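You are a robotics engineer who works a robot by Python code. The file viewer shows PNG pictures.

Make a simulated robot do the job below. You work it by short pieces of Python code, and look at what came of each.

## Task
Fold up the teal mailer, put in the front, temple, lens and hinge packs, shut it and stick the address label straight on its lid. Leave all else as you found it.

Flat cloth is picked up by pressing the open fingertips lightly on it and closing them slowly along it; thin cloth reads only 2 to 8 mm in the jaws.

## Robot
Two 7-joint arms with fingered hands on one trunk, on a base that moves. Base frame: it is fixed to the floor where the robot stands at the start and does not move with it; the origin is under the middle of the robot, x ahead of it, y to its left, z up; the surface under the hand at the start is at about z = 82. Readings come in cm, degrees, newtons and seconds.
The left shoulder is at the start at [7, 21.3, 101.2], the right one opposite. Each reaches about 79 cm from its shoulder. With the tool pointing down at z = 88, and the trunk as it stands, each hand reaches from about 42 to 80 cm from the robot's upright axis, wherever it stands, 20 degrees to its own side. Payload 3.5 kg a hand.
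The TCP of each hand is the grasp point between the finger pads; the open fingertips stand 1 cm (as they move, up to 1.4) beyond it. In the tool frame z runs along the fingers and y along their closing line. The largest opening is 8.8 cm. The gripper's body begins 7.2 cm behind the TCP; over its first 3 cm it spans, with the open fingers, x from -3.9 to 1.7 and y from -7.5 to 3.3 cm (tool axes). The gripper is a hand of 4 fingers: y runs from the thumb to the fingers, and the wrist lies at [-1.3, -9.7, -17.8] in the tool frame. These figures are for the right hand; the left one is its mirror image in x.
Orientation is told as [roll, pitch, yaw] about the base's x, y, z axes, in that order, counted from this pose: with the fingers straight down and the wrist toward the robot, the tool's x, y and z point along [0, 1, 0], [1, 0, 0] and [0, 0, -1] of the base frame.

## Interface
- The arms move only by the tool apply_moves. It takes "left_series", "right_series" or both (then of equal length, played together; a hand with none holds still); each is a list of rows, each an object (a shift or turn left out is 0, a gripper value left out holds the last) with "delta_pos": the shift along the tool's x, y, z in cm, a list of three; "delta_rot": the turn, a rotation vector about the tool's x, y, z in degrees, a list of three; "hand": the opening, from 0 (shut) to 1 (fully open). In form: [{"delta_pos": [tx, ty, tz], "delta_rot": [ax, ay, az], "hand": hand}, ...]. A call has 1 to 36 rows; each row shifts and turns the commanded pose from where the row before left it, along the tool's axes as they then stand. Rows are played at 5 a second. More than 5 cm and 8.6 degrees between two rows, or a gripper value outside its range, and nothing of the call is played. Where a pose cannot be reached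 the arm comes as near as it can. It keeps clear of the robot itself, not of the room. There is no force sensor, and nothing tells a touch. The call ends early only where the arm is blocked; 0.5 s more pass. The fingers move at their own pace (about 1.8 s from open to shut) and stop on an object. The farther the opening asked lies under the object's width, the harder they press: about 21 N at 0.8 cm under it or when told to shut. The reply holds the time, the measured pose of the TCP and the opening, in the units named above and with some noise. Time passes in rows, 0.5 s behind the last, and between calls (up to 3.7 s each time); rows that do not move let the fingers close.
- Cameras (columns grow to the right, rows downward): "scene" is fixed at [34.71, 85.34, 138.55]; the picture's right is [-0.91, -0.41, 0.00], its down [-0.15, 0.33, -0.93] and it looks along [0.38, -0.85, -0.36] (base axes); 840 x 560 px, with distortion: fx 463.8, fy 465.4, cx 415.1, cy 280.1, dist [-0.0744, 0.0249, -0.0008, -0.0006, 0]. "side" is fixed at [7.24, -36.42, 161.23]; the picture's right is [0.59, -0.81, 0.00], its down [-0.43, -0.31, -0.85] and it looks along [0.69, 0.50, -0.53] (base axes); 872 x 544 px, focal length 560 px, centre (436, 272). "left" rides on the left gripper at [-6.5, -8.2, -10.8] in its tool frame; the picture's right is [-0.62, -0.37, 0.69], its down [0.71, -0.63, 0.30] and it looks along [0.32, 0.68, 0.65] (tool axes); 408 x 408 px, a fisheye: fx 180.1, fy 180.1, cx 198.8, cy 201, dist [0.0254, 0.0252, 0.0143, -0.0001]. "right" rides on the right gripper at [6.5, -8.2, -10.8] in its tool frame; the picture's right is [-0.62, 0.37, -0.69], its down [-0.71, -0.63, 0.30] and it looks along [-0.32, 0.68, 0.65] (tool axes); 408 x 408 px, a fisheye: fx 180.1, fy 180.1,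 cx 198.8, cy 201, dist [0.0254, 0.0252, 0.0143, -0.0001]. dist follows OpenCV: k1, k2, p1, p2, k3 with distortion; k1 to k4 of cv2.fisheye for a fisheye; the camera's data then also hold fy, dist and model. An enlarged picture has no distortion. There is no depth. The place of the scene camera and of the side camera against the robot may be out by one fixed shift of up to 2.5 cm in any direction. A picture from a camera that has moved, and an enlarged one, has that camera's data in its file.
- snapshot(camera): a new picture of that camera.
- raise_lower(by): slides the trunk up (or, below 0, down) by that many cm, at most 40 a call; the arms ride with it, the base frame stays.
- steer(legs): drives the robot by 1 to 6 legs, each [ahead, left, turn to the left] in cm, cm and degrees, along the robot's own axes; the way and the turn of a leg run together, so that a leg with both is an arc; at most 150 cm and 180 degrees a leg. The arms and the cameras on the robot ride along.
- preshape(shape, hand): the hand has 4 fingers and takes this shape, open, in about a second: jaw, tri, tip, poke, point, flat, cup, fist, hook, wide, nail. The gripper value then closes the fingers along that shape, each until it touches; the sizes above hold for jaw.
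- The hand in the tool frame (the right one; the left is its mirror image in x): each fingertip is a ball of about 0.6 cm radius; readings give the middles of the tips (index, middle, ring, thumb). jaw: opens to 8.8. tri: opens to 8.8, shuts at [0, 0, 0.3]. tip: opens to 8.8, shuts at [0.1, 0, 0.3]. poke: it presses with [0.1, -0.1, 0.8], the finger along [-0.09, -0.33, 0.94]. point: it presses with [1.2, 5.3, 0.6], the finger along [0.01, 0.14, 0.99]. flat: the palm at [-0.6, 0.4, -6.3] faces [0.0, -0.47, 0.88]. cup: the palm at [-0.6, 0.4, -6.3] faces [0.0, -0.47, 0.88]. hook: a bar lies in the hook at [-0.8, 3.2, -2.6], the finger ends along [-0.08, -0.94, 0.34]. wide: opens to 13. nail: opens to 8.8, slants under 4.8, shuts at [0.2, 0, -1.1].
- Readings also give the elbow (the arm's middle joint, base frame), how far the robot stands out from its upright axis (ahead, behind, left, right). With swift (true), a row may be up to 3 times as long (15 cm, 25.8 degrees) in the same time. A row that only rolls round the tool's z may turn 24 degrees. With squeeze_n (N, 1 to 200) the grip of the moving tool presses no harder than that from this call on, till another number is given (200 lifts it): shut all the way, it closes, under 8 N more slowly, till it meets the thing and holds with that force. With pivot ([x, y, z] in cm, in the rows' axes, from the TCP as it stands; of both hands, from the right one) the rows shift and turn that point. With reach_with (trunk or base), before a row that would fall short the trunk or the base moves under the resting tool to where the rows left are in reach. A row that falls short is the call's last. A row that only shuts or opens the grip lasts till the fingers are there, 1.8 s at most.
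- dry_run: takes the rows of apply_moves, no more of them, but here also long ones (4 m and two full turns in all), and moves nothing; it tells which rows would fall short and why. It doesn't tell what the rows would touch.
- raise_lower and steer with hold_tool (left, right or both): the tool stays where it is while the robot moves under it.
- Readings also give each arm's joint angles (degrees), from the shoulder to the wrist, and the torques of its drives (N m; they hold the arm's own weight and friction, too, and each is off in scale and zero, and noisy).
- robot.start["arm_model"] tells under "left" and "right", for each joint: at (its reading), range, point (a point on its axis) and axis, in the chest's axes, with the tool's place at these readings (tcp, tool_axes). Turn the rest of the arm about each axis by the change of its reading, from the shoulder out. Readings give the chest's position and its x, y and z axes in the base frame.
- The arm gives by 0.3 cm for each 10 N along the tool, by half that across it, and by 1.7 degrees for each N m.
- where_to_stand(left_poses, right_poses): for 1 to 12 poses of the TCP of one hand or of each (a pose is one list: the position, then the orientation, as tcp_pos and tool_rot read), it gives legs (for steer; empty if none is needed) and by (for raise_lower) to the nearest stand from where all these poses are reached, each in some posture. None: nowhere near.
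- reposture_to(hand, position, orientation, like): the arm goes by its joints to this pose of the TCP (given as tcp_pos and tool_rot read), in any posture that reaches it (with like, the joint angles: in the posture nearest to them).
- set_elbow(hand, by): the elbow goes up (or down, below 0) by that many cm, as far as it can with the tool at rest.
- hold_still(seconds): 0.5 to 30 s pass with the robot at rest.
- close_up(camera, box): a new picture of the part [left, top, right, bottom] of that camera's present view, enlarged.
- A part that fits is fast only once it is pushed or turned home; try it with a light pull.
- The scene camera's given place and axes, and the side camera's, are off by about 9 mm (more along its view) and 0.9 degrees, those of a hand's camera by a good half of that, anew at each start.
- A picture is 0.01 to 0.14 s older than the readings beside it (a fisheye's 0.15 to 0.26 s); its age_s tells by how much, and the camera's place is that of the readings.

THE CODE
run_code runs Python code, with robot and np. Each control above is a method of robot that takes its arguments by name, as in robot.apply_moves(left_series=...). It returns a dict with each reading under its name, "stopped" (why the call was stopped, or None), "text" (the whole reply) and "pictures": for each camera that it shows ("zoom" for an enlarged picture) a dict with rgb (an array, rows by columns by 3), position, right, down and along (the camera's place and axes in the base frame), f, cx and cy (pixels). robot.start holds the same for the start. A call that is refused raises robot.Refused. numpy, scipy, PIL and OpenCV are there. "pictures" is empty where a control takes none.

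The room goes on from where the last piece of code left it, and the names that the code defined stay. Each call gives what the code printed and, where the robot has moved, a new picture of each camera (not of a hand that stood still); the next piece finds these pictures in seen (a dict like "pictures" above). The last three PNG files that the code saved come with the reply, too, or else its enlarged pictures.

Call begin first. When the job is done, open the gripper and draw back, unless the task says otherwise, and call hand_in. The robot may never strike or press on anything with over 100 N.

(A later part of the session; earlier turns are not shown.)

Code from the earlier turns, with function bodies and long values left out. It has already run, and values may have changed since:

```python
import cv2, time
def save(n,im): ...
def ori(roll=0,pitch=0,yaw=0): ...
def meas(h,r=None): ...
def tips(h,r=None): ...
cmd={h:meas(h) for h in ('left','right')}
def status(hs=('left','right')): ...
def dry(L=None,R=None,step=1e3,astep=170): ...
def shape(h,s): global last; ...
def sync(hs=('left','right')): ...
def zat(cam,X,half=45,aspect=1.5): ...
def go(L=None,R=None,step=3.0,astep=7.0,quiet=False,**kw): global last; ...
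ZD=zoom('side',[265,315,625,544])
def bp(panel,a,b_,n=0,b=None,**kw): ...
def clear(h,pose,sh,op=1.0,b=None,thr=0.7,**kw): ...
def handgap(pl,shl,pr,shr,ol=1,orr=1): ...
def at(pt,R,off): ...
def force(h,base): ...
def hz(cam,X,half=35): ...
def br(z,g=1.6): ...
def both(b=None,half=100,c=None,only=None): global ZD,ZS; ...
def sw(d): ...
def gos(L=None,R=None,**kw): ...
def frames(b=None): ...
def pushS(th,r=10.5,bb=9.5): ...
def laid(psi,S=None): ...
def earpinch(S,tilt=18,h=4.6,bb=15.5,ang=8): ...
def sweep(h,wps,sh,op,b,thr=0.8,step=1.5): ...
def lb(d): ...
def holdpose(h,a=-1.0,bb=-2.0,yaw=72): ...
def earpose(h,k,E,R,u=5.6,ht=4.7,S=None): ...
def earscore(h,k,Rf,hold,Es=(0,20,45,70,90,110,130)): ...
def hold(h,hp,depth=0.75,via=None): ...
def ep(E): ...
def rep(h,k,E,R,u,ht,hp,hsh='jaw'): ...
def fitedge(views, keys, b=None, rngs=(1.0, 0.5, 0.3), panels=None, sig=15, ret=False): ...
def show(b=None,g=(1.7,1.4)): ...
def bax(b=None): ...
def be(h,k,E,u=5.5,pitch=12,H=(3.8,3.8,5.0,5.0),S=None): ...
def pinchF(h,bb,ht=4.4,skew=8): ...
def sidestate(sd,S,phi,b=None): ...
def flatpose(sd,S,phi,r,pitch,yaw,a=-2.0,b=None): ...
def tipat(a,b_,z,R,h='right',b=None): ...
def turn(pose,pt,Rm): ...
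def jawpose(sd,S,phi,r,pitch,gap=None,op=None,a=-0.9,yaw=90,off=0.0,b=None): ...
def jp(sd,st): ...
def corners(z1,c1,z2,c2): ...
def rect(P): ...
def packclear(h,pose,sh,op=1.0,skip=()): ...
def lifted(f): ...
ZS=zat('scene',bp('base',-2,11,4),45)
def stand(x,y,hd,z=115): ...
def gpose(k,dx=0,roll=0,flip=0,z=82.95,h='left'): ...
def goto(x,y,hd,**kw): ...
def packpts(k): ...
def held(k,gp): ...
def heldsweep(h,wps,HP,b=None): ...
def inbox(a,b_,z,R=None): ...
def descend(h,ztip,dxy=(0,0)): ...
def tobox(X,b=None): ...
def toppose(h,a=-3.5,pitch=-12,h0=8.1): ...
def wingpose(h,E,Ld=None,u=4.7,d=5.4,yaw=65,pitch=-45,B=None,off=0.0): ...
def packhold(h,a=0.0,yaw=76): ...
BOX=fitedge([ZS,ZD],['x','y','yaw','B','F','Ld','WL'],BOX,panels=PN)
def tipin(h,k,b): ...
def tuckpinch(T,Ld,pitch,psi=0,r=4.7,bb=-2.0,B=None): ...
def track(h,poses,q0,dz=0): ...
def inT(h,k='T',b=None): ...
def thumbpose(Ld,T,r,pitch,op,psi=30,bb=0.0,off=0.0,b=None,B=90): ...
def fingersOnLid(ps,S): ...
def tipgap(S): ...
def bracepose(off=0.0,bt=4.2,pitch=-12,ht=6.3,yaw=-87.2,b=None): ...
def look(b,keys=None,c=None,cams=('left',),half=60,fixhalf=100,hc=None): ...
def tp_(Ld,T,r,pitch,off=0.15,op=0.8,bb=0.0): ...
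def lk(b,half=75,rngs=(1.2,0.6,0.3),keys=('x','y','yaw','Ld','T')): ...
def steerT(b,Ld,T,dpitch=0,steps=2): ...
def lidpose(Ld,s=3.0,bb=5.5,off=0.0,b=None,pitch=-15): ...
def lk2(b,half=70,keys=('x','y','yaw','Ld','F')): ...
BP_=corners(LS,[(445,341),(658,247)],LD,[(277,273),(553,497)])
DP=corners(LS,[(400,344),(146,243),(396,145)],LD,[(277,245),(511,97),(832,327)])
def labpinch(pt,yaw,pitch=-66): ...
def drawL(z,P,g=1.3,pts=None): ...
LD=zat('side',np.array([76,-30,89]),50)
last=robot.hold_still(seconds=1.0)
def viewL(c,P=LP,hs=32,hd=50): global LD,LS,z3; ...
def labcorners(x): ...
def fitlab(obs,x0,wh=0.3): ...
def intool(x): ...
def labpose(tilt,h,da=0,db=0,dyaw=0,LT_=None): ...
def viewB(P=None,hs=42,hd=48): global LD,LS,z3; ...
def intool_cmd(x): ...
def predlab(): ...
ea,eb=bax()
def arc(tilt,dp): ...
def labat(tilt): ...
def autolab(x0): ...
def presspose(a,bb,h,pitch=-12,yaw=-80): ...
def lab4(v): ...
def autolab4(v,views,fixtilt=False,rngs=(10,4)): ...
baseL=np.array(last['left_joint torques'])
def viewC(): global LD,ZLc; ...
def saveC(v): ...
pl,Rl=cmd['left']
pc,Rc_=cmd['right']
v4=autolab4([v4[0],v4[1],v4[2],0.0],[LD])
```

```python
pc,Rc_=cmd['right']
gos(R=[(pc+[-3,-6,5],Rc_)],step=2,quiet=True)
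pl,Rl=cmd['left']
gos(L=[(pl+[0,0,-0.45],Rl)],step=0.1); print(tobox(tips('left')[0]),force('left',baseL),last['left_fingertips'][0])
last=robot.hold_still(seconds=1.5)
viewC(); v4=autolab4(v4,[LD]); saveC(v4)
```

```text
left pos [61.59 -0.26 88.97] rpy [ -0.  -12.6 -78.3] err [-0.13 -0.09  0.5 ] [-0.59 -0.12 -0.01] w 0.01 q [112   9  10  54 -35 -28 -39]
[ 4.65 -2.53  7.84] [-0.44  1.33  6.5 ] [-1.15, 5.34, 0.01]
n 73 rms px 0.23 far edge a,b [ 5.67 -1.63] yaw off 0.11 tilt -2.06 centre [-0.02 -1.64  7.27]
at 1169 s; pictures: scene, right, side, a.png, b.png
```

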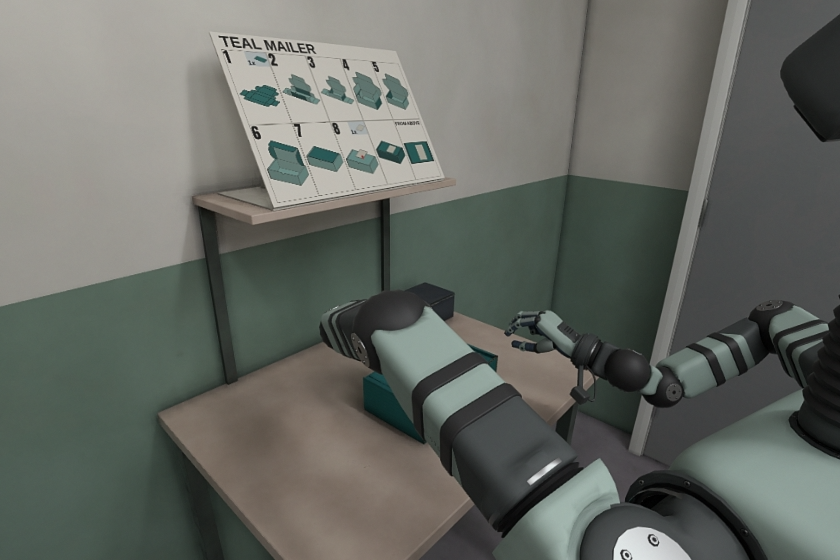

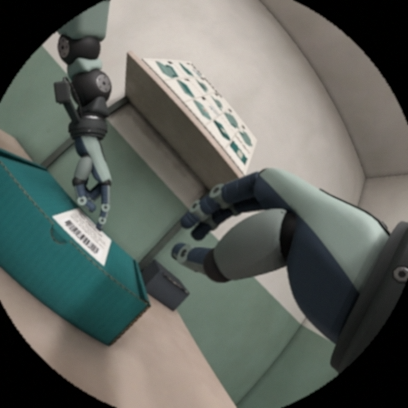

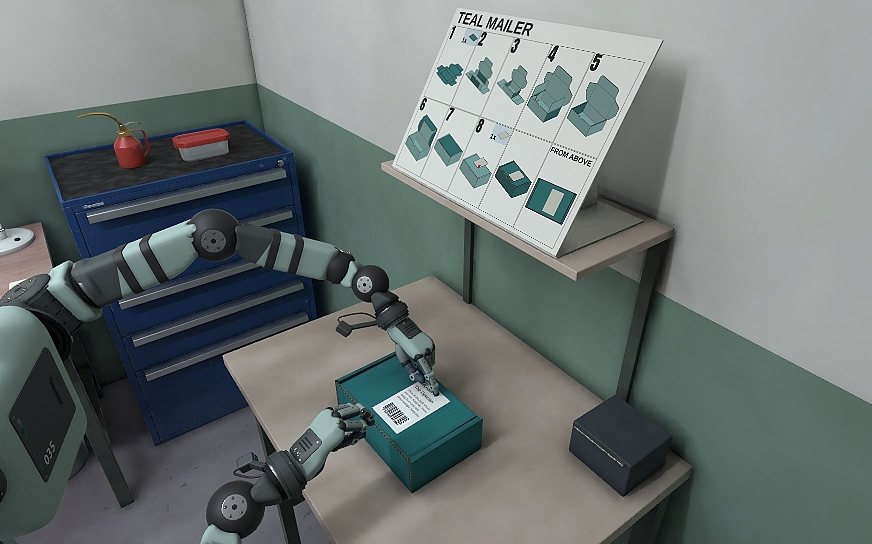

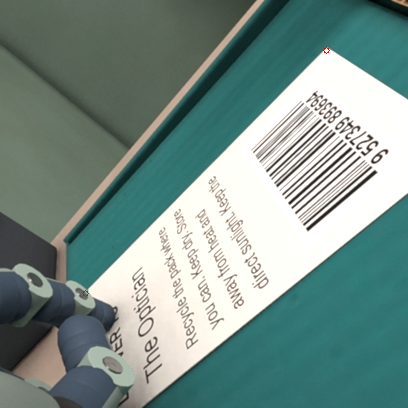

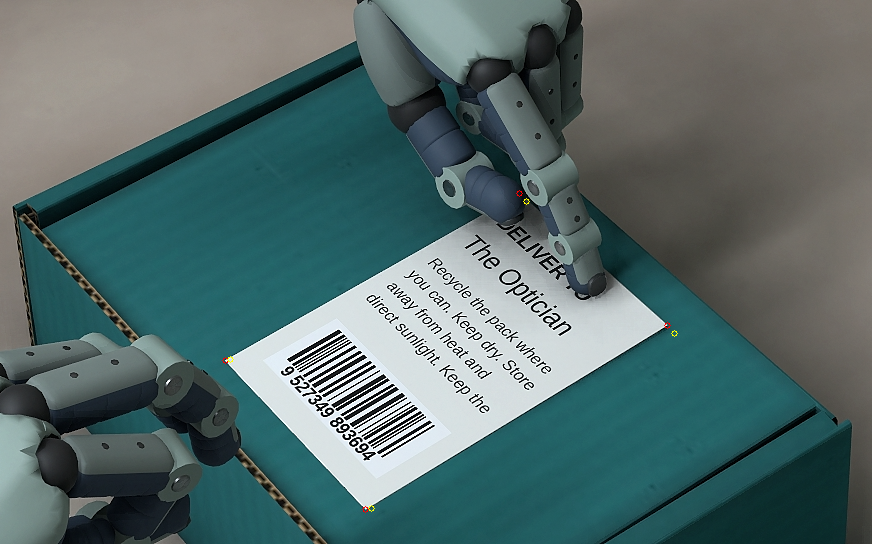

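```python
TPL2=np.array([-1.15,5.3,0.02])
def dab(a,bb,h):
    z=7.84-(4.65-a)*np.tan(np.radians(2.1))+h
    return at(bp('base',a,bb,z),ori(0,-12,BOX['yaw']-80),TPL2)
pl,Rl=cmd['left']; gos(L=[(pl+[0,0,1.8],Rl)],step=0.4,quiet=True)
pts=[(0,-1.6),(-4.3,-1.6),(-4.5,-4.3),(-4.5,1.1),(0,1.1),(0,-4.3),(4.4,-4.3),(4.4,1.1)]
print(handgap(dab(-4.5,-4.3,0),'point',meas('right'),'jaw',1,0.2))
for a_,b_ in pts:
    gos(L=[dab(a_,b_,1.2),dab(a_,b_,0.5)],step=1.0,quiet=True); bs=np.array(last['left_joint torques'])
    gos(L=[dab(a_,b_,-0.62)],step=0.2,quiet=True); last=robot.hold_still(seconds=0.8)
    print((a_,b_),np.round(tobox(tips('left')[0]),2),'errz %.2f'%(meas('left')[0][2]-cmd['left'][0][2]),np.round(force('left',bs),1))
    gos(L=[dab(a_,b_,1.2)],step=0.5,quiet=True)
viewC(); v4=autolab4(v4,[LD]); saveC(v4)
```

```text
(8.6, 'index', 'index')
(0, -1.6) [ 0.11 -1.62  7.44] errz 0.27 [ 2.2 -1.5  5.2]
(-4.3, -1.6) [-4.39 -1.58  7.22] errz 0.29 [-1.3  2.3  7.6]
(-4.5, -4.3) [-4.44 -4.2   7.43] errz 0.33 [ 0.7 -0.4  4.5]
(-4.5, 1.1) [-4.48  1.23  7.36] errz 0.33 [ 1.3 -0.8  4.4]
(0, 1.1) [-0.18  1.29  7.4 ] errz 0.29 [-1.2  2.   6.6]
(0, -4.3) [-0.1  -4.21  7.52] errz 0.45 [-0.7  1.9  5.9]
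(4.4, -4.3) [ 4.45 -4.19  7.57] errz 0.35 [-1.4  0.5  4.9]
(4.4, 1.1) [4.19 1.47 7.51] errz 0.21 [-1.2 -0.3  5.4]
n 92 rms px 0.15 far edge a,b [ 5.63 -1.55] yaw off 0.63 tilt -1.96 centre [-0.06 -1.61  7.28]
at 1212 s; pictures: scene, left, side, a.png, b.png
```

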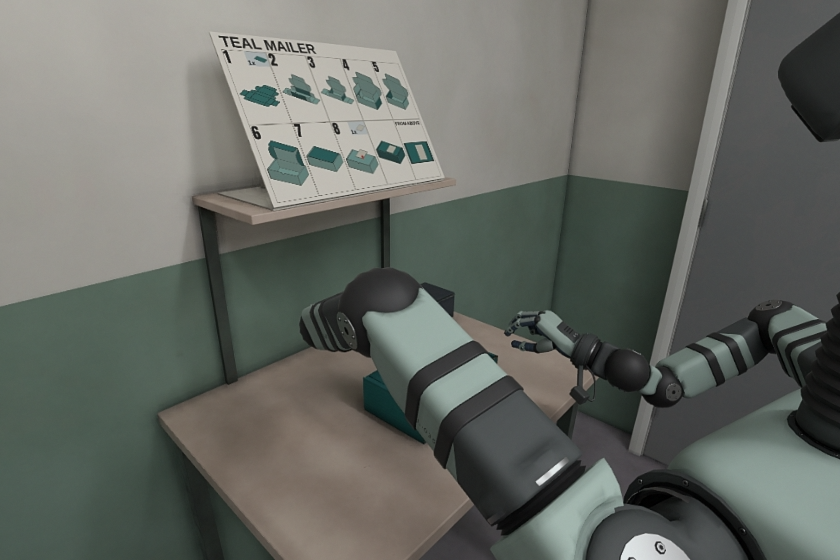

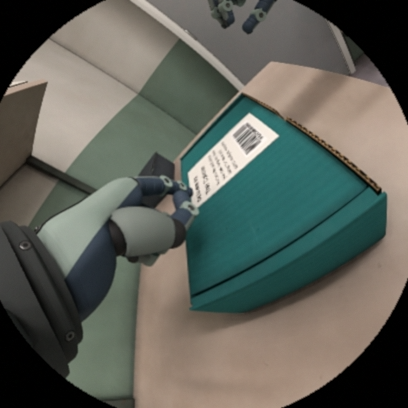

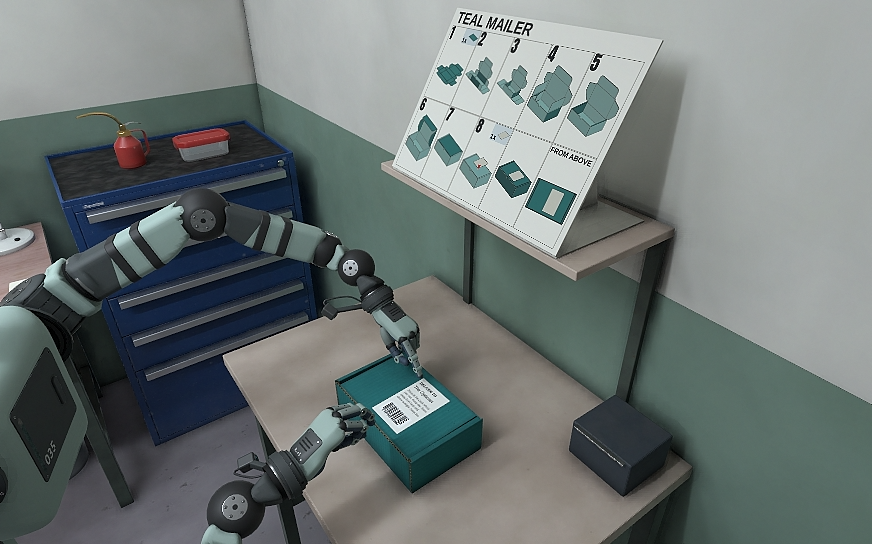

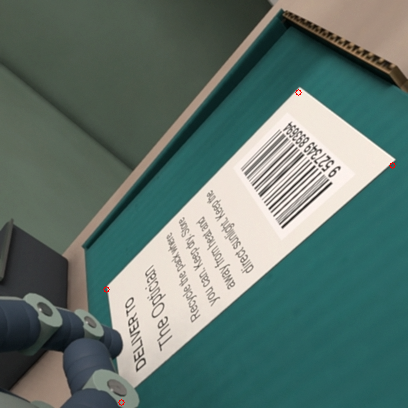

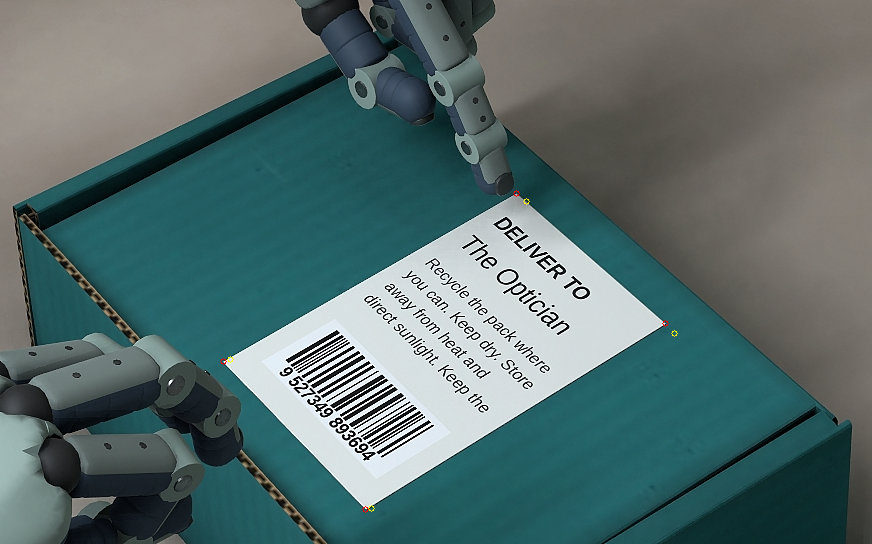

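```python
Rr=ori(0,-40,BOX['yaw']+15)
def rpress(h): return at(bp('base',-3.5,-8.3,7.37-(7.42+3.5)*np.tan(np.radians(2.1))+0.62+h),Rr,(0,-0.65,0.28))
print(handgap(dab(0,-2.3,0),'point',rpress(0),'jaw',1,0.0),clear('right',rpress(0),'jaw',0.0,b=dict(BOX,Ld=92),thr=0.6),dry(R=[rpress(4),rpress(0)])[:60])
go(R=[(None,None,0.0)],quiet=True)
gos(R=[rpress(4),rpress(0.8)],step=1.5,quiet=True); bs=np.array(last['right_joint torques'])
gos(R=[rpress(-0.65)],step=0.2); print(force('right',bs),tobox(tips('right')[3]))
gos(L=[dab(0,-1.3,1.2),dab(0,-1.3,0.5)],step=1.0,quiet=True); bs=np.array(last['left_joint torques'])
gos(L=[dab(0,-1.3,-0.6)],step=0.2,quiet=True); t0=tobox(tips('left')[0]); print(t0,force('left',bs))
viewC(); va=autolab4(v4,[LD]); im0=LD['rgb'].copy()
gos(L=[dab(0,-2.1,-0.6)],step=0.1); print(tobox(tips('left')[0]),force('left',bs),last['left_fingertips'][0])
viewC(); vb=autolab4(v4,[LD]); saveC(vb)
save('c.png',np.clip(np.abs(LD['rgb'].astype(int)-im0)*3,0,255).astype(np.uint8))
```

```text
(4.6, 'index', 'index') {'thumb-Ld': -0.0, 'ring f-UR': 0.6, 'ring f-IR': 0.6} every row is in reach
right fingertips at the last pose, as 
right pos [ 53.77 -11.53  90.  ] rpy [  0.  -39.8  16.5] err [-0.08 -0.01  0.14] [-0.06  0.19 -0.21] w 0.0 q [ 96  38  63  94  -9  16 -83]
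[4.14 1.29 0.58] [-3.16 -8.14  7.77]
[-0.13 -0.86  7.47] [-1.63  2.52  5.13]
n 65 rms px 0.18 far edge a,b [ 5.63 -1.55] yaw off 0.62 tilt -2.00 centre [-0.06 -1.62  7.27]
left pos [56.92  0.36 88.83] rpy [ -0.1 -12.4 -78.3] err [-0.02  0.35  0.55] [-0.41  0.01 -0.03] w 8.06 q [122   7   5  74 -36 -16 -42]
[ 0.07 -1.75  7.7 ] [-0.5   2.36  3.86] [-1.07, 5.33, -0.01]
n 59 rms px 0.15 far edge a,b [ 5.63 -1.57] yaw off 0.57 tilt -2.00 centre [-0.07 -1.62  7.27]
at 1225 s; pictures: scene, right, left, side, a.png, b.png, c.png
```

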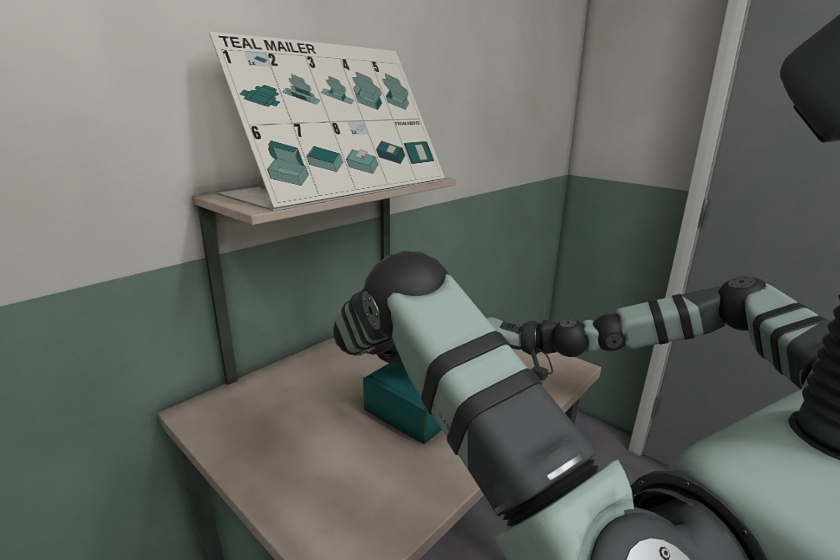

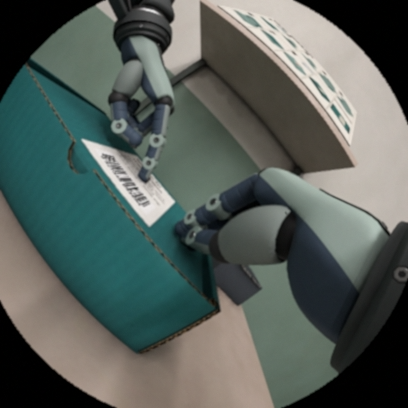

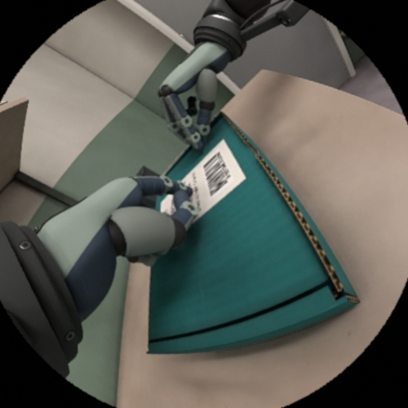

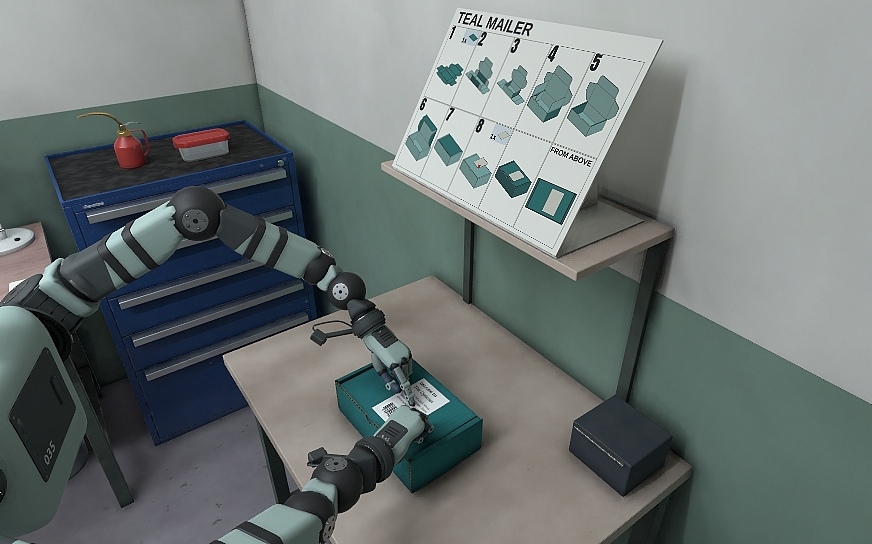

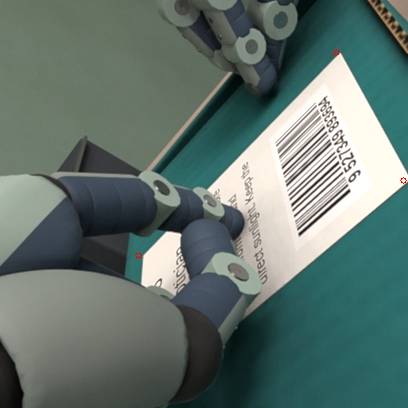

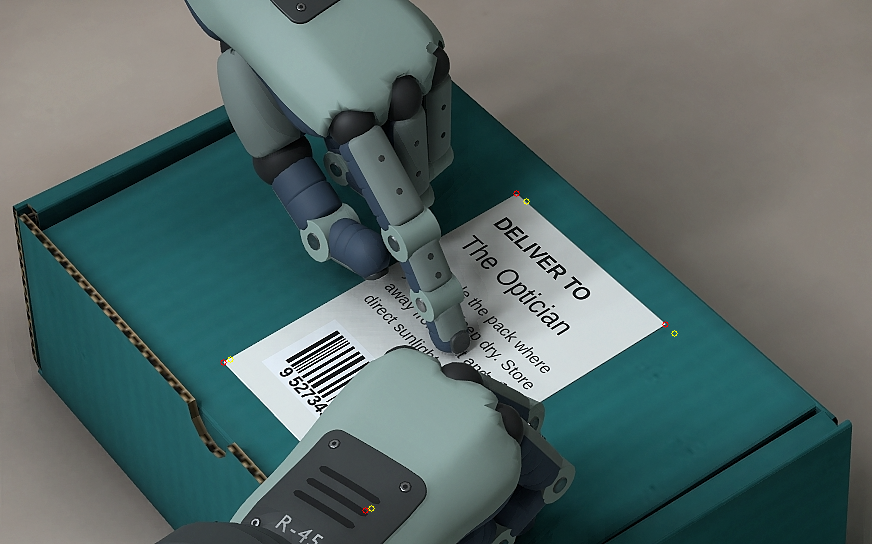

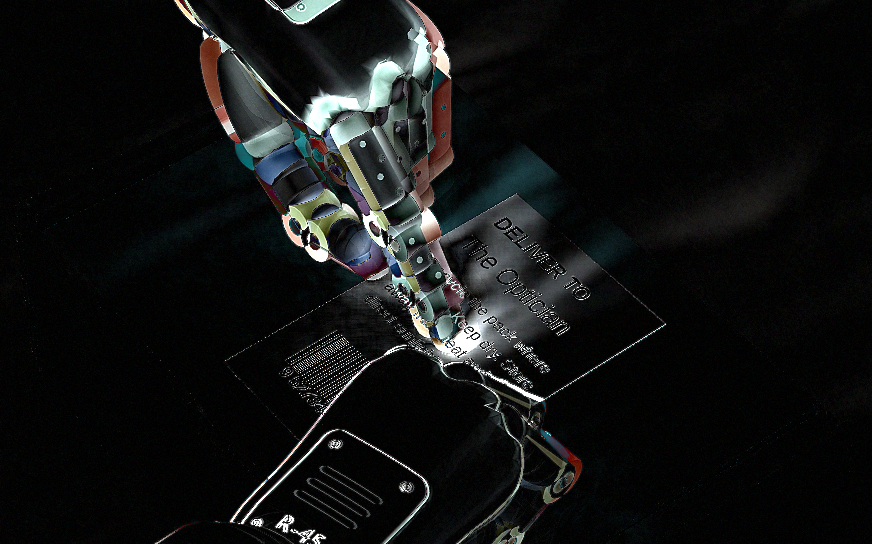

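```python
def sidepic(): return zat('side',bp('base',0,-2,9),48)['rgb'].copy()
def shift(a,b_,box):
    x0,y0,x1,y1=box
    def hp(i):
        g=np.log(cv2.cvtColor(i,cv2.COLOR_RGB2GRAY).astype(np.float32)+8); return (cv2.GaussianBlur(g,(0,0),1.2)-cv2.GaussianBlur(g,(0,0),5))[y0:y1,x0:x1]
    W_=np.eye(2,3,dtype=np.float32)
    try: cc,W_=cv2.findTransformECC(hp(a),hp(b_),W_,cv2.MOTION_TRANSLATION,(3,200,1e-6),None,1)
    except Exception as e: return None
    return np.round(W_[:,2],2).tolist()
REG={'far text':(520,225,660,335),'barcode':(235,325,325,395),'box L':(5,195,70,380),'box R':(740,390,860,500)}
def cmp(a,b_): print({k:shift(a,b_,r) for k,r in REG.items()})
imB=LD['rgb'].copy()
gos(L=[dab(0,-2.1,1.2)],step=0.4,quiet=True); imC=sidepic()
cmp(im0,imB); cmp(im0,imC)
gos(R=[rpress(-1.1)],step=0.15)
gos(L=[dab(0,-1.6,1.2),dab(0,-1.6,0.4)],step=1.0,quiet=True); bs=np.array(last['left_joint torques'])
gos(L=[dab(0,-1.6,-1.15)],step=0.2); last=robot.hold_still(seconds=2.0); print(force('left',bs),tobox(tips('left')[0]),last['left_fingertips'][0])
gos(L=[dab(0,-1.6,1.2)],step=0.4,quiet=True); imD=sidepic(); cmp(imC,imD); save('b.png',imD)
```

```text
{'far text': [0.12999999523162842, 0.20999999344348907], 'barcode': [0.10000000149011612, 0.09000000357627869], 'box L': [0.009999999776482582, 0.0], 'box R': [0.009999999776482582, 0.009999999776482582]}
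{'far text': [-0.009999999776482582, -0.10000000149011612], 'barcode': [-0.029999999329447746, -0.1899999976158142], 'box L': [0.029999999329447746, 0.009999999776482582], 'box R': [0.009999999776482582, 0.009999999776482582]}
right pos [ 53.68 -11.44  90.1 ] rpy [  0.1 -40.5  16.4] err [-0.17  0.08  0.69] [ 0.22 -0.46 -0.25] w 0.0 q [ 95  38  63  94 -10  16 -84]
left pos [56.95  0.86 88.45] rpy [  0.2 -12.9 -78.2] err [0.03 0.36 0.72] [-0.84 -0.37  0.13] w 0.0 q [121   8   5  75 -36 -16 -42]
[ 0.7  -1.01  9.95] [ 0.09 -1.34  7.48] [-1.13, 5.29, 0.03]
{'far text': [0.05000000074505806, -0.05000000074505806], 'barcode': [0.07000000029802322, 0.019999999552965164], 'box L': [0.05000000074505806, 0.009999999776482582], 'box R': [0.029999999329447746, -0.03999999910593033]}
at 1234 s; pictures: scene, left, side, b.png
```

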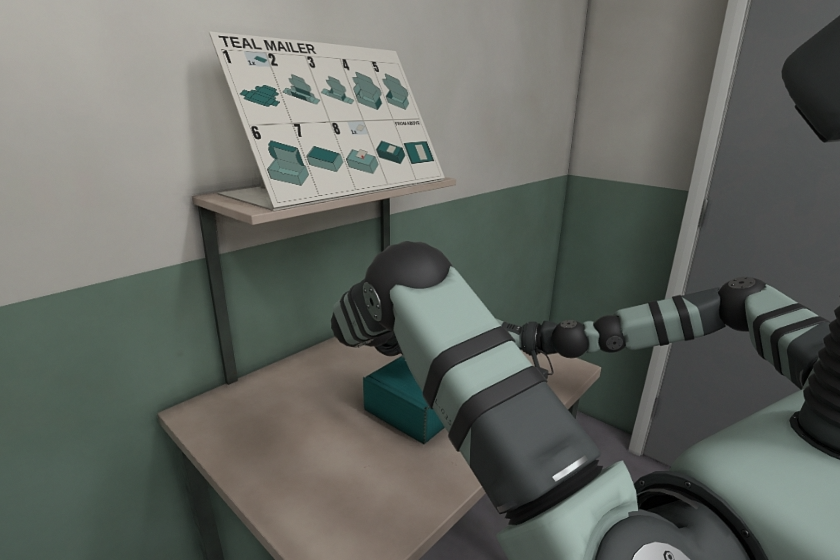

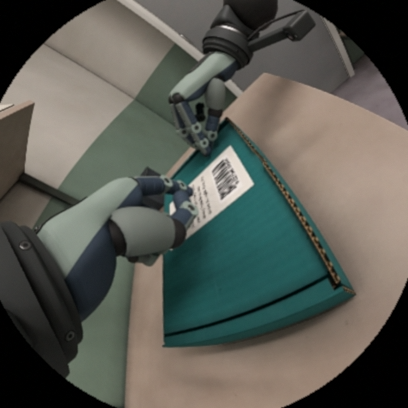

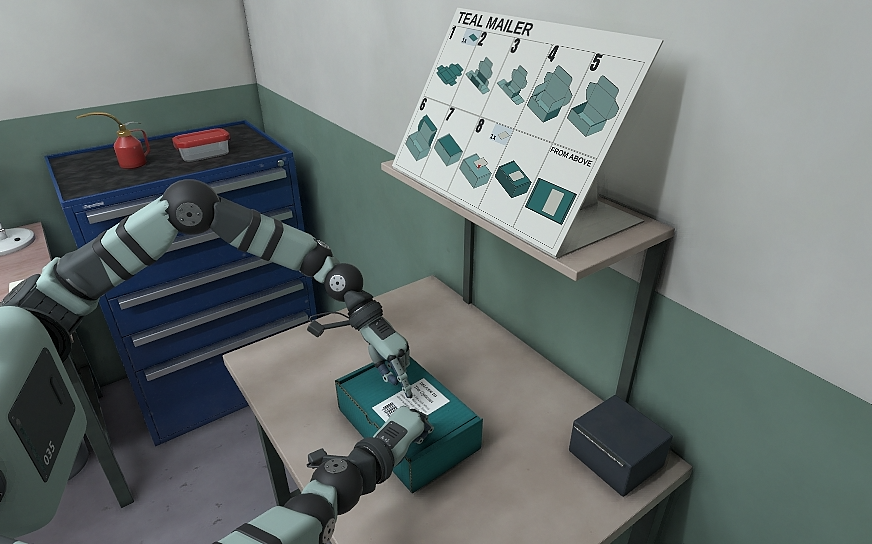

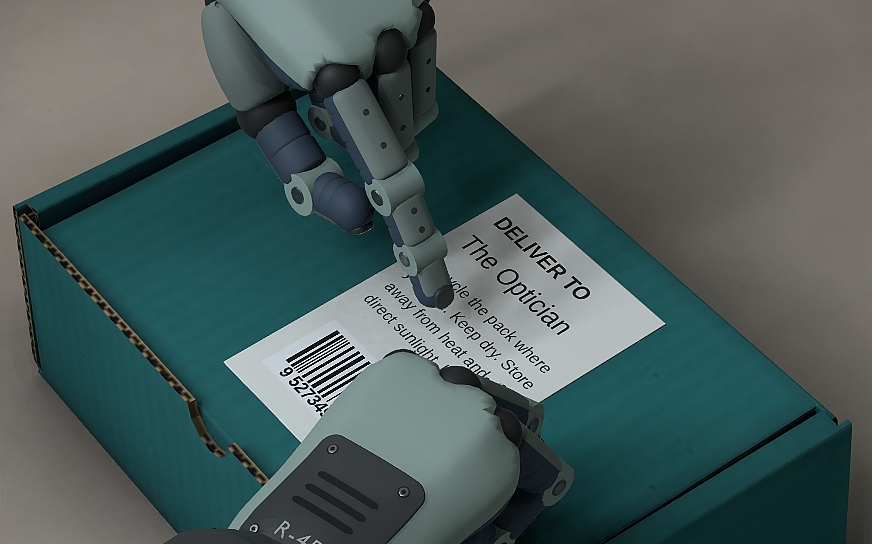

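```python
for b_ in(0.9,-1.7,-4.2):
    g=min(handgap(dab(a_,b_,0),'point',meas('right'),'jaw',1,0.0)[0] for a_ in(4.6,0,-2,-4.6)); print(b_,'gap',g)
    a_end=-4.6 if g>1.5 else 0
    gos(L=[dab(4.6,b_,1.2),dab(4.6,b_,0.4)],step=1.0,quiet=True); bs=np.array(last['left_joint torques'])
    gos(L=[dab(4.6,b_,-0.6)],step=0.25,quiet=True)
    gos(L=[dab(a_end,b_,-0.6)],step=0.5,quiet=True); print(np.round(tobox(tips('left')[0]),2),np.round(force('left',bs),1))
    gos(L=[dab(a_end+0.3,b_,0.0),dab(a_end+0.3,b_,1.2)],step=0.4,quiet=True)
gos(L=[dab(0,-1.6,1.4)],step=1.0,quiet=True); imE=sidepic(); cmp(imD,imE); save('b.png',imE)
```

```text
0.9 gap 7.1
[-4.55  1.5   7.46] [2.5 1.  9.6]
-1.7 gap 4.5
[-4.82 -1.25  7.4 ] [2.2 0.5 7.4]
-4.2 gap 2.0
[-4.84 -3.62  7.35] [ 2.5 -0.7  8.7]
{'far text': [0.029999999329447746, -0.20999999344348907], 'barcode': [0.05999999865889549, -0.15000000596046448], 'box L': [-0.05000000074505806, -0.019999999552965164], 'box R': [0.12999999523162842, -0.3100000023841858]}
at 1263 s; pictures: scene, left, side, b.png
```

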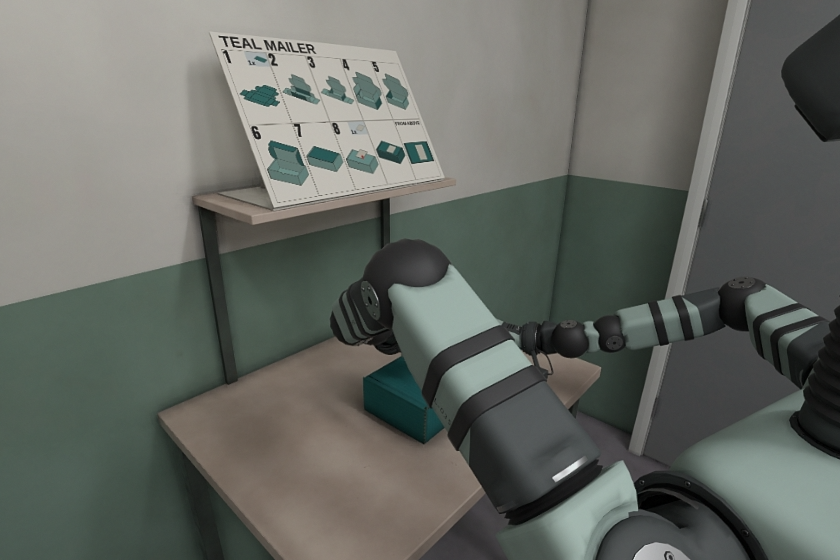

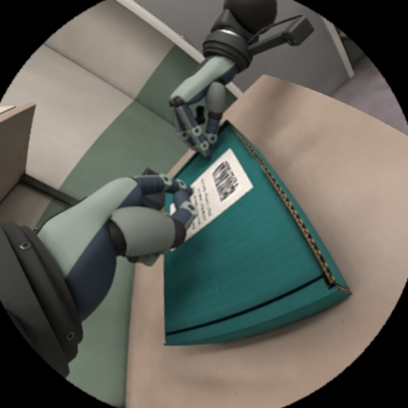

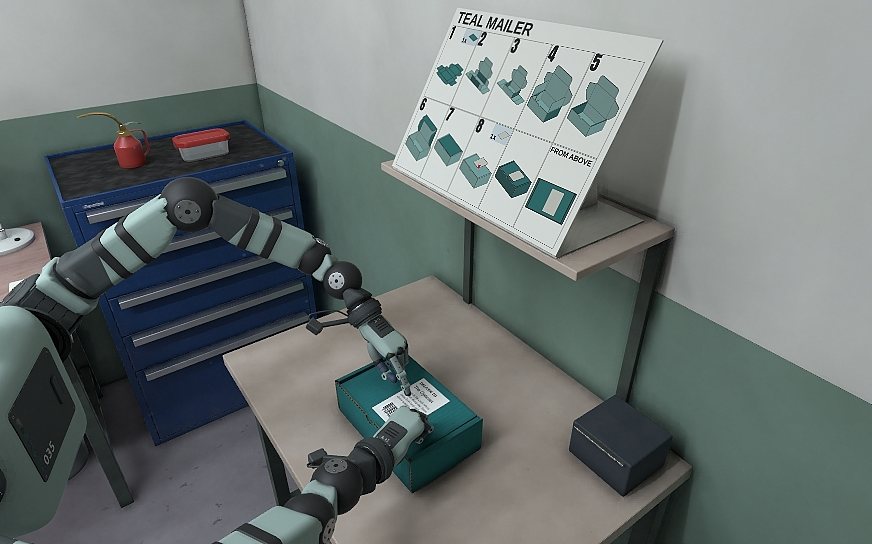

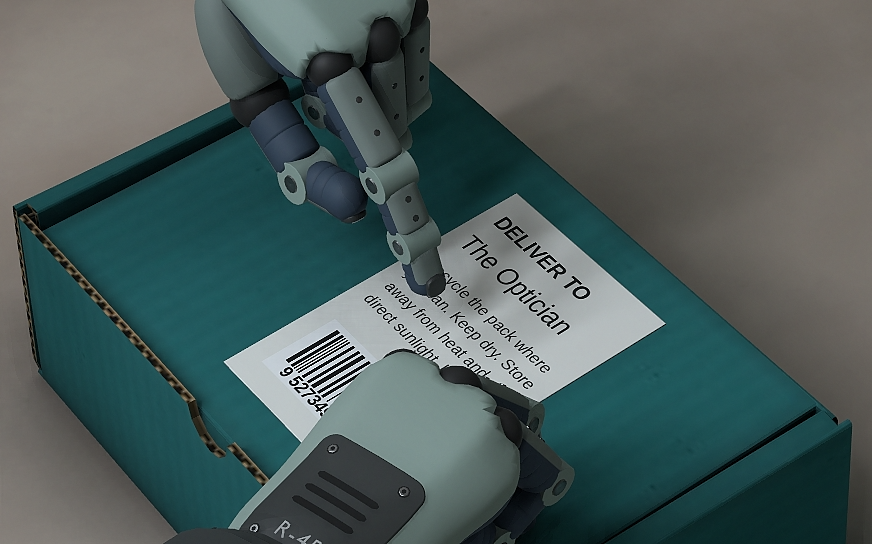

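```python
gos(R=[rpress(1.5)],step=0.3,quiet=True)
pl,Rl=cmd['left']; pr,Rr_=cmd['right']
gos(L=[(pl+[0,2,7],Rl),(np.array([52,30,103.]),ori(0,-35,-65))],R=[(pr+[-1,-1,6],Rr_),(np.array([42,-22,103.]),ori(0,-40,15))],step=2.5)
shape('left','jaw'); shape('right','jaw')
go(L=[(None,None,1.0)],R=[(None,None,1.0)],squeeze_n=200,quiet=True)
imF=sidepic(); last=robot.hold_still(seconds=25); imG=sidepic(); cmp(imF,imG)
b=dict(BOX,Ld=92); both(b,70,c=bp('base',0,0,4)); b=fitedge([ZS,ZD],['x','y','yaw','F'],b,panels=['F','SL','SR']); BOX.update(x=b['x'],y=b['y'],yaw=b['yaw'])
LS=zat('scene',bp('base',0,-2,9),42); LD=zat('side',bp('base',0,-2,9),48); xl=autolab(lab4(v4))
save('a.png',br(ZS,1.6)); save('b.png',br(ZD,1.3)); save('c.png',br(hz('right',bp('base',0,0,4),70),1.4))
```

```text
left pos [ 51.72  30.55 103.43] rpy [ -0.1 -35.  -65. ] err [-0.28  0.55  0.43] [-0.03  0.07 -0.06] w 8.06 q [166  37 -42 107 -64 -24 -58]
right pos [ 41.82 -22.   103.04] rpy [  0.1 -39.9  15. ] err [-0.18 -0.    0.04] [0.05 0.12 0.06] w 0.0 q [120  69  64 114  12   3 -79]
left jaw [[-0.54, 5.01, 0.2], [0.84, 4.09, 0.3], [2.35, 4.26, 0.22], [-0.1, -4.62, 0.22]] None
right jaw [[0.55, 4.31, 0.38], [-0.9, 4.54, 0.46], [-2.35, 4.43, 0.08], [-0.03, -4.61, 0.18]] None
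{'far text': [0.0, -0.0], 'barcode': [-0.0, 0.0], 'box L': [-0.0, 0.009999999776482582], 'box R': [0.009999999776482582, 0.0]}
{'x': 56.8, 'y': -3.2, 'yaw': 1.7, 'F': 88.9} F:24/24 SR:19/19 SL:8/8
n 76 rms px 0.49 centre [-0.09 -1.64  7.28] roll,tilt [ 0.01 -2.13] yaw off 0.52
at 1298 s; pictures: scene, right, left, side, a.png, b.png, c.png
```

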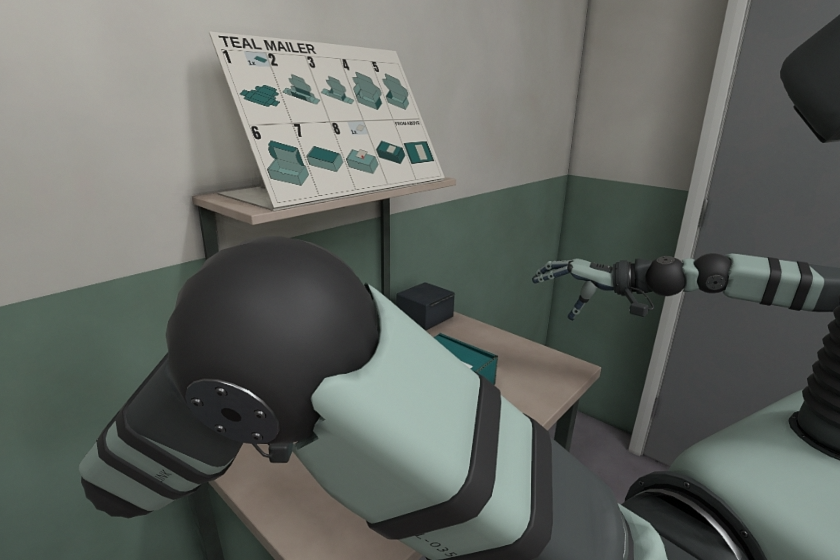

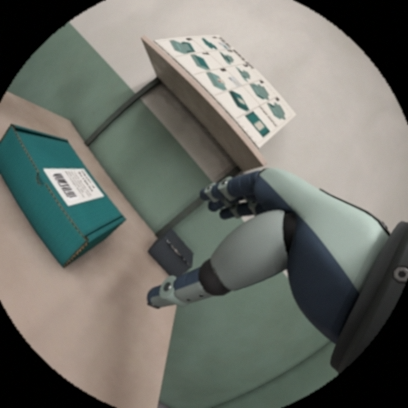

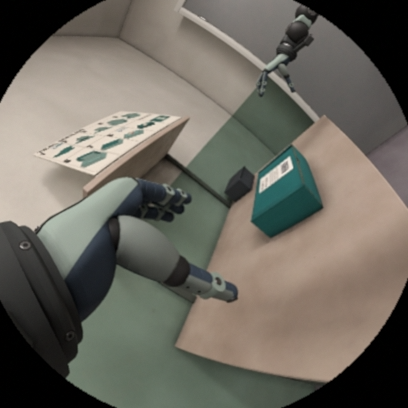

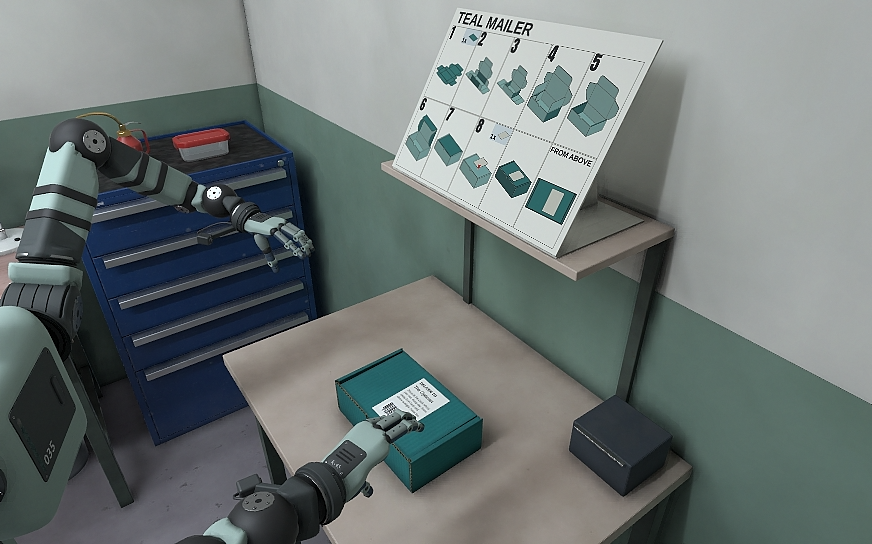

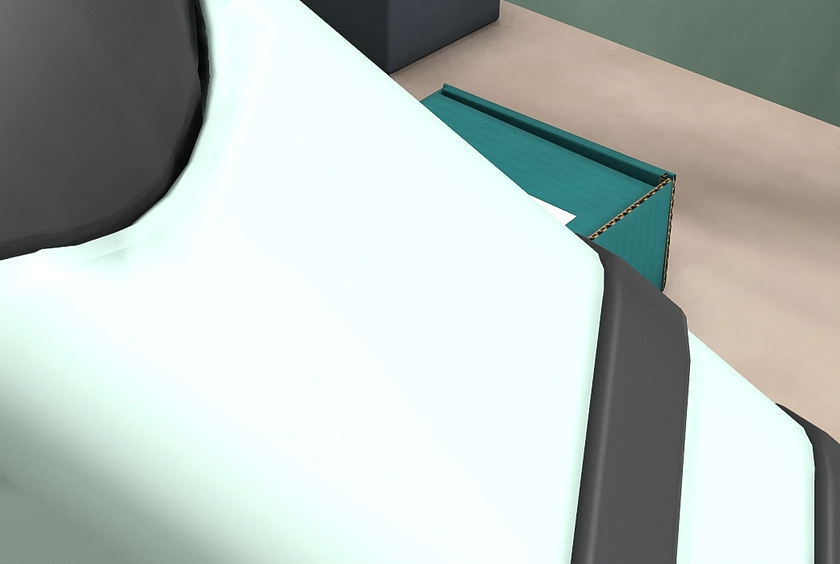

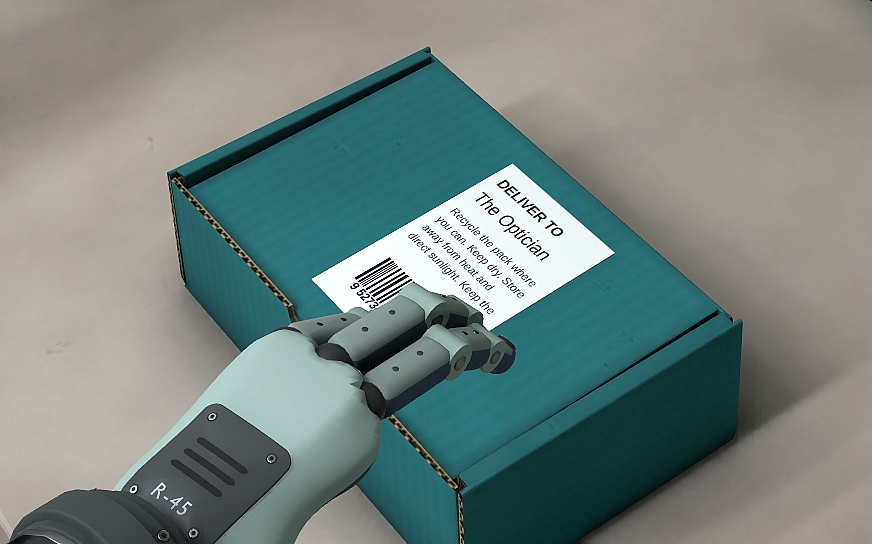

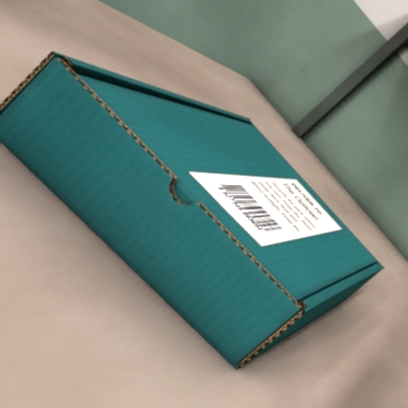

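```python
gos(R=[(np.array([36,-32,104.]),ori(0,-35,-5))],step=3)
last=robot.raise_lower(by=8); last=robot.hold_still(seconds=1.0); sync()
LD=zat('side',np.array([80,-29,89]),48); save('a.png',drawL(LD,np.vstack([DP,BP_]),1.6))
both_=zat('side',bp('base',0,0,4),70); save('b.png',br(both_,1.3)); status()
```

```text
right pos [ 35.93 -32.16 103.97] rpy [  0.5 -35.   -5.3] err [-0.07 -0.16 -0.03] [ 0.41 -0.04 -0.01] w 8.31 q [131  81  65 117  32  12 -73]
left pos [ 51.6   30.54 111.43] rpy [ -0.2 -35.1 -64.9] err [-0.16  0.02  0.04] [-0.1   0.07  0.06] w 8.79 q [166  37 -42 107 -64 -24 -58]
right pos [ 36.05 -32.06 111.86] rpy [  0.4 -35.   -5.2] err [ 0.07 -0.05  0.02] [ 0.27 -0.09  0.04] w 8.31 q [128  81  68 117  33  12 -73]
at 1302 s; pictures: scene, right, left, side, a.png, b.png
```

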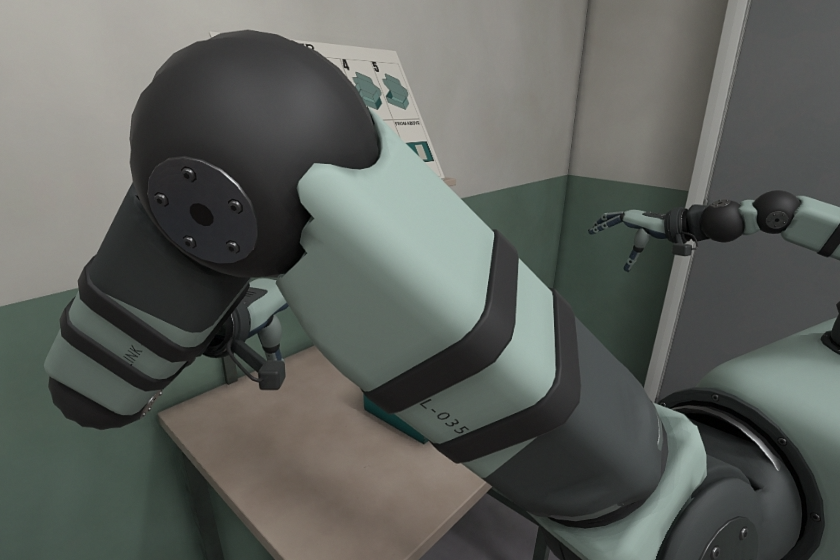

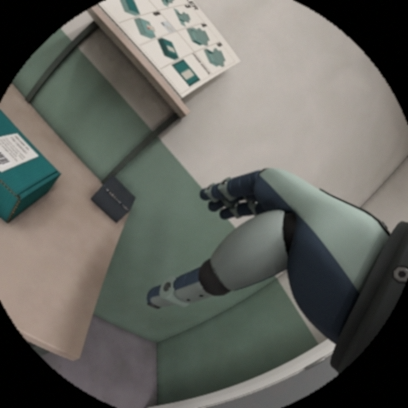

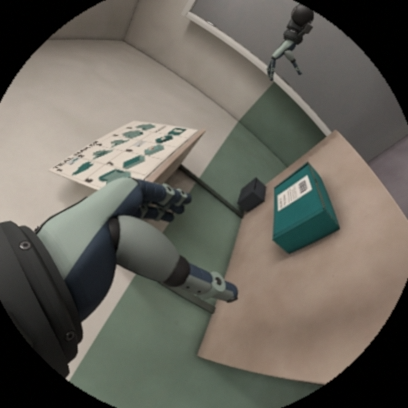

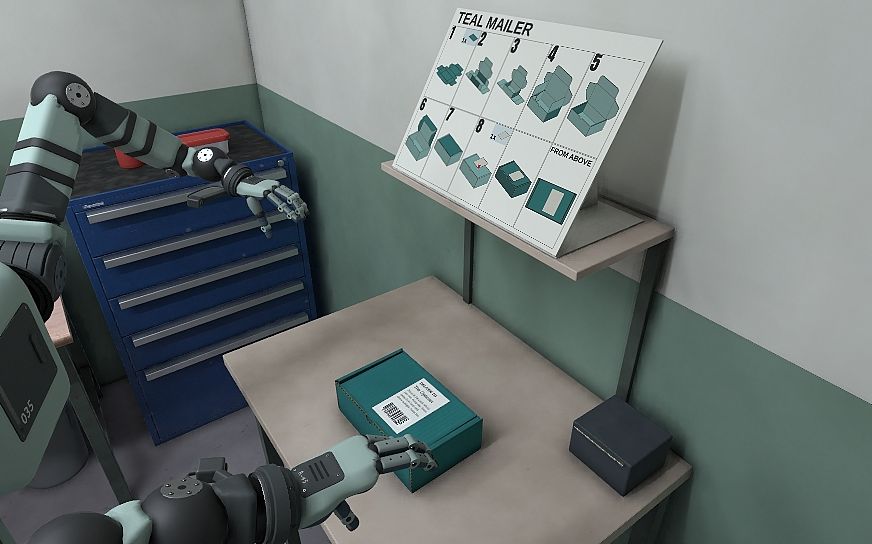

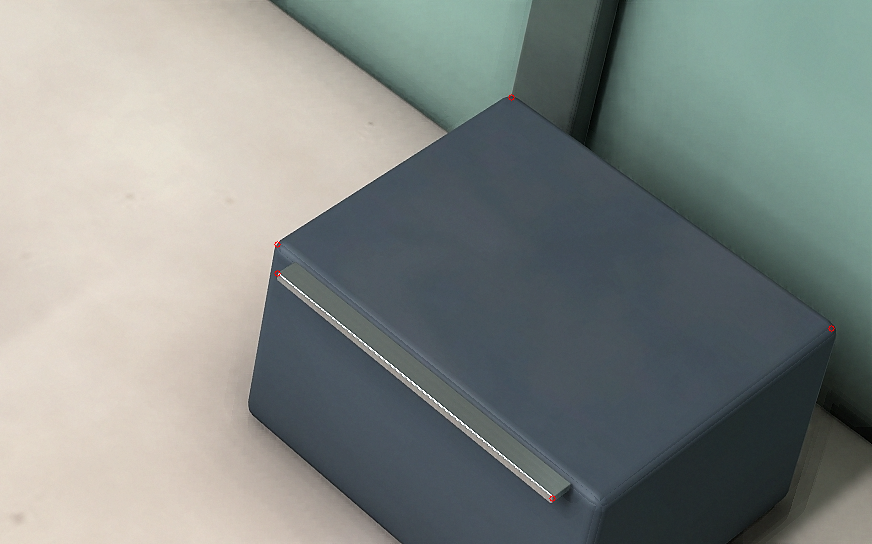

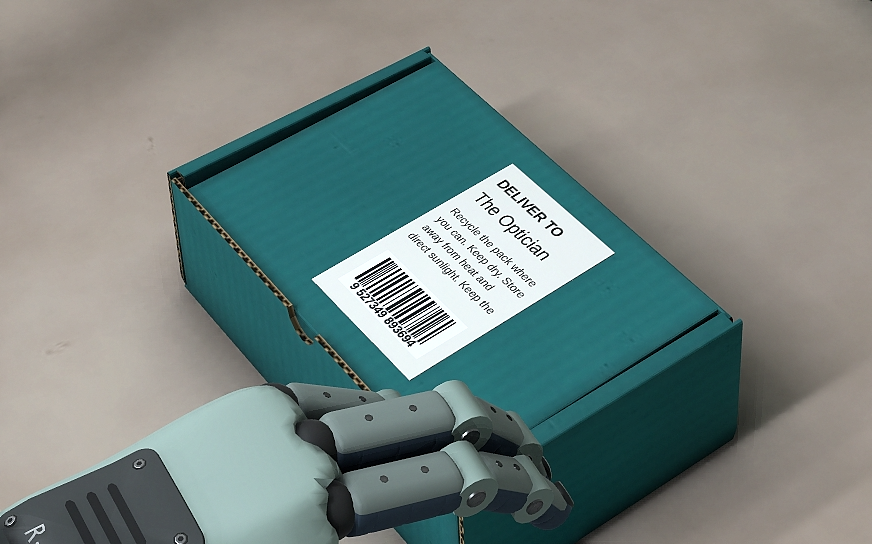

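Request:
hand_in()

```text
Handed in.
```

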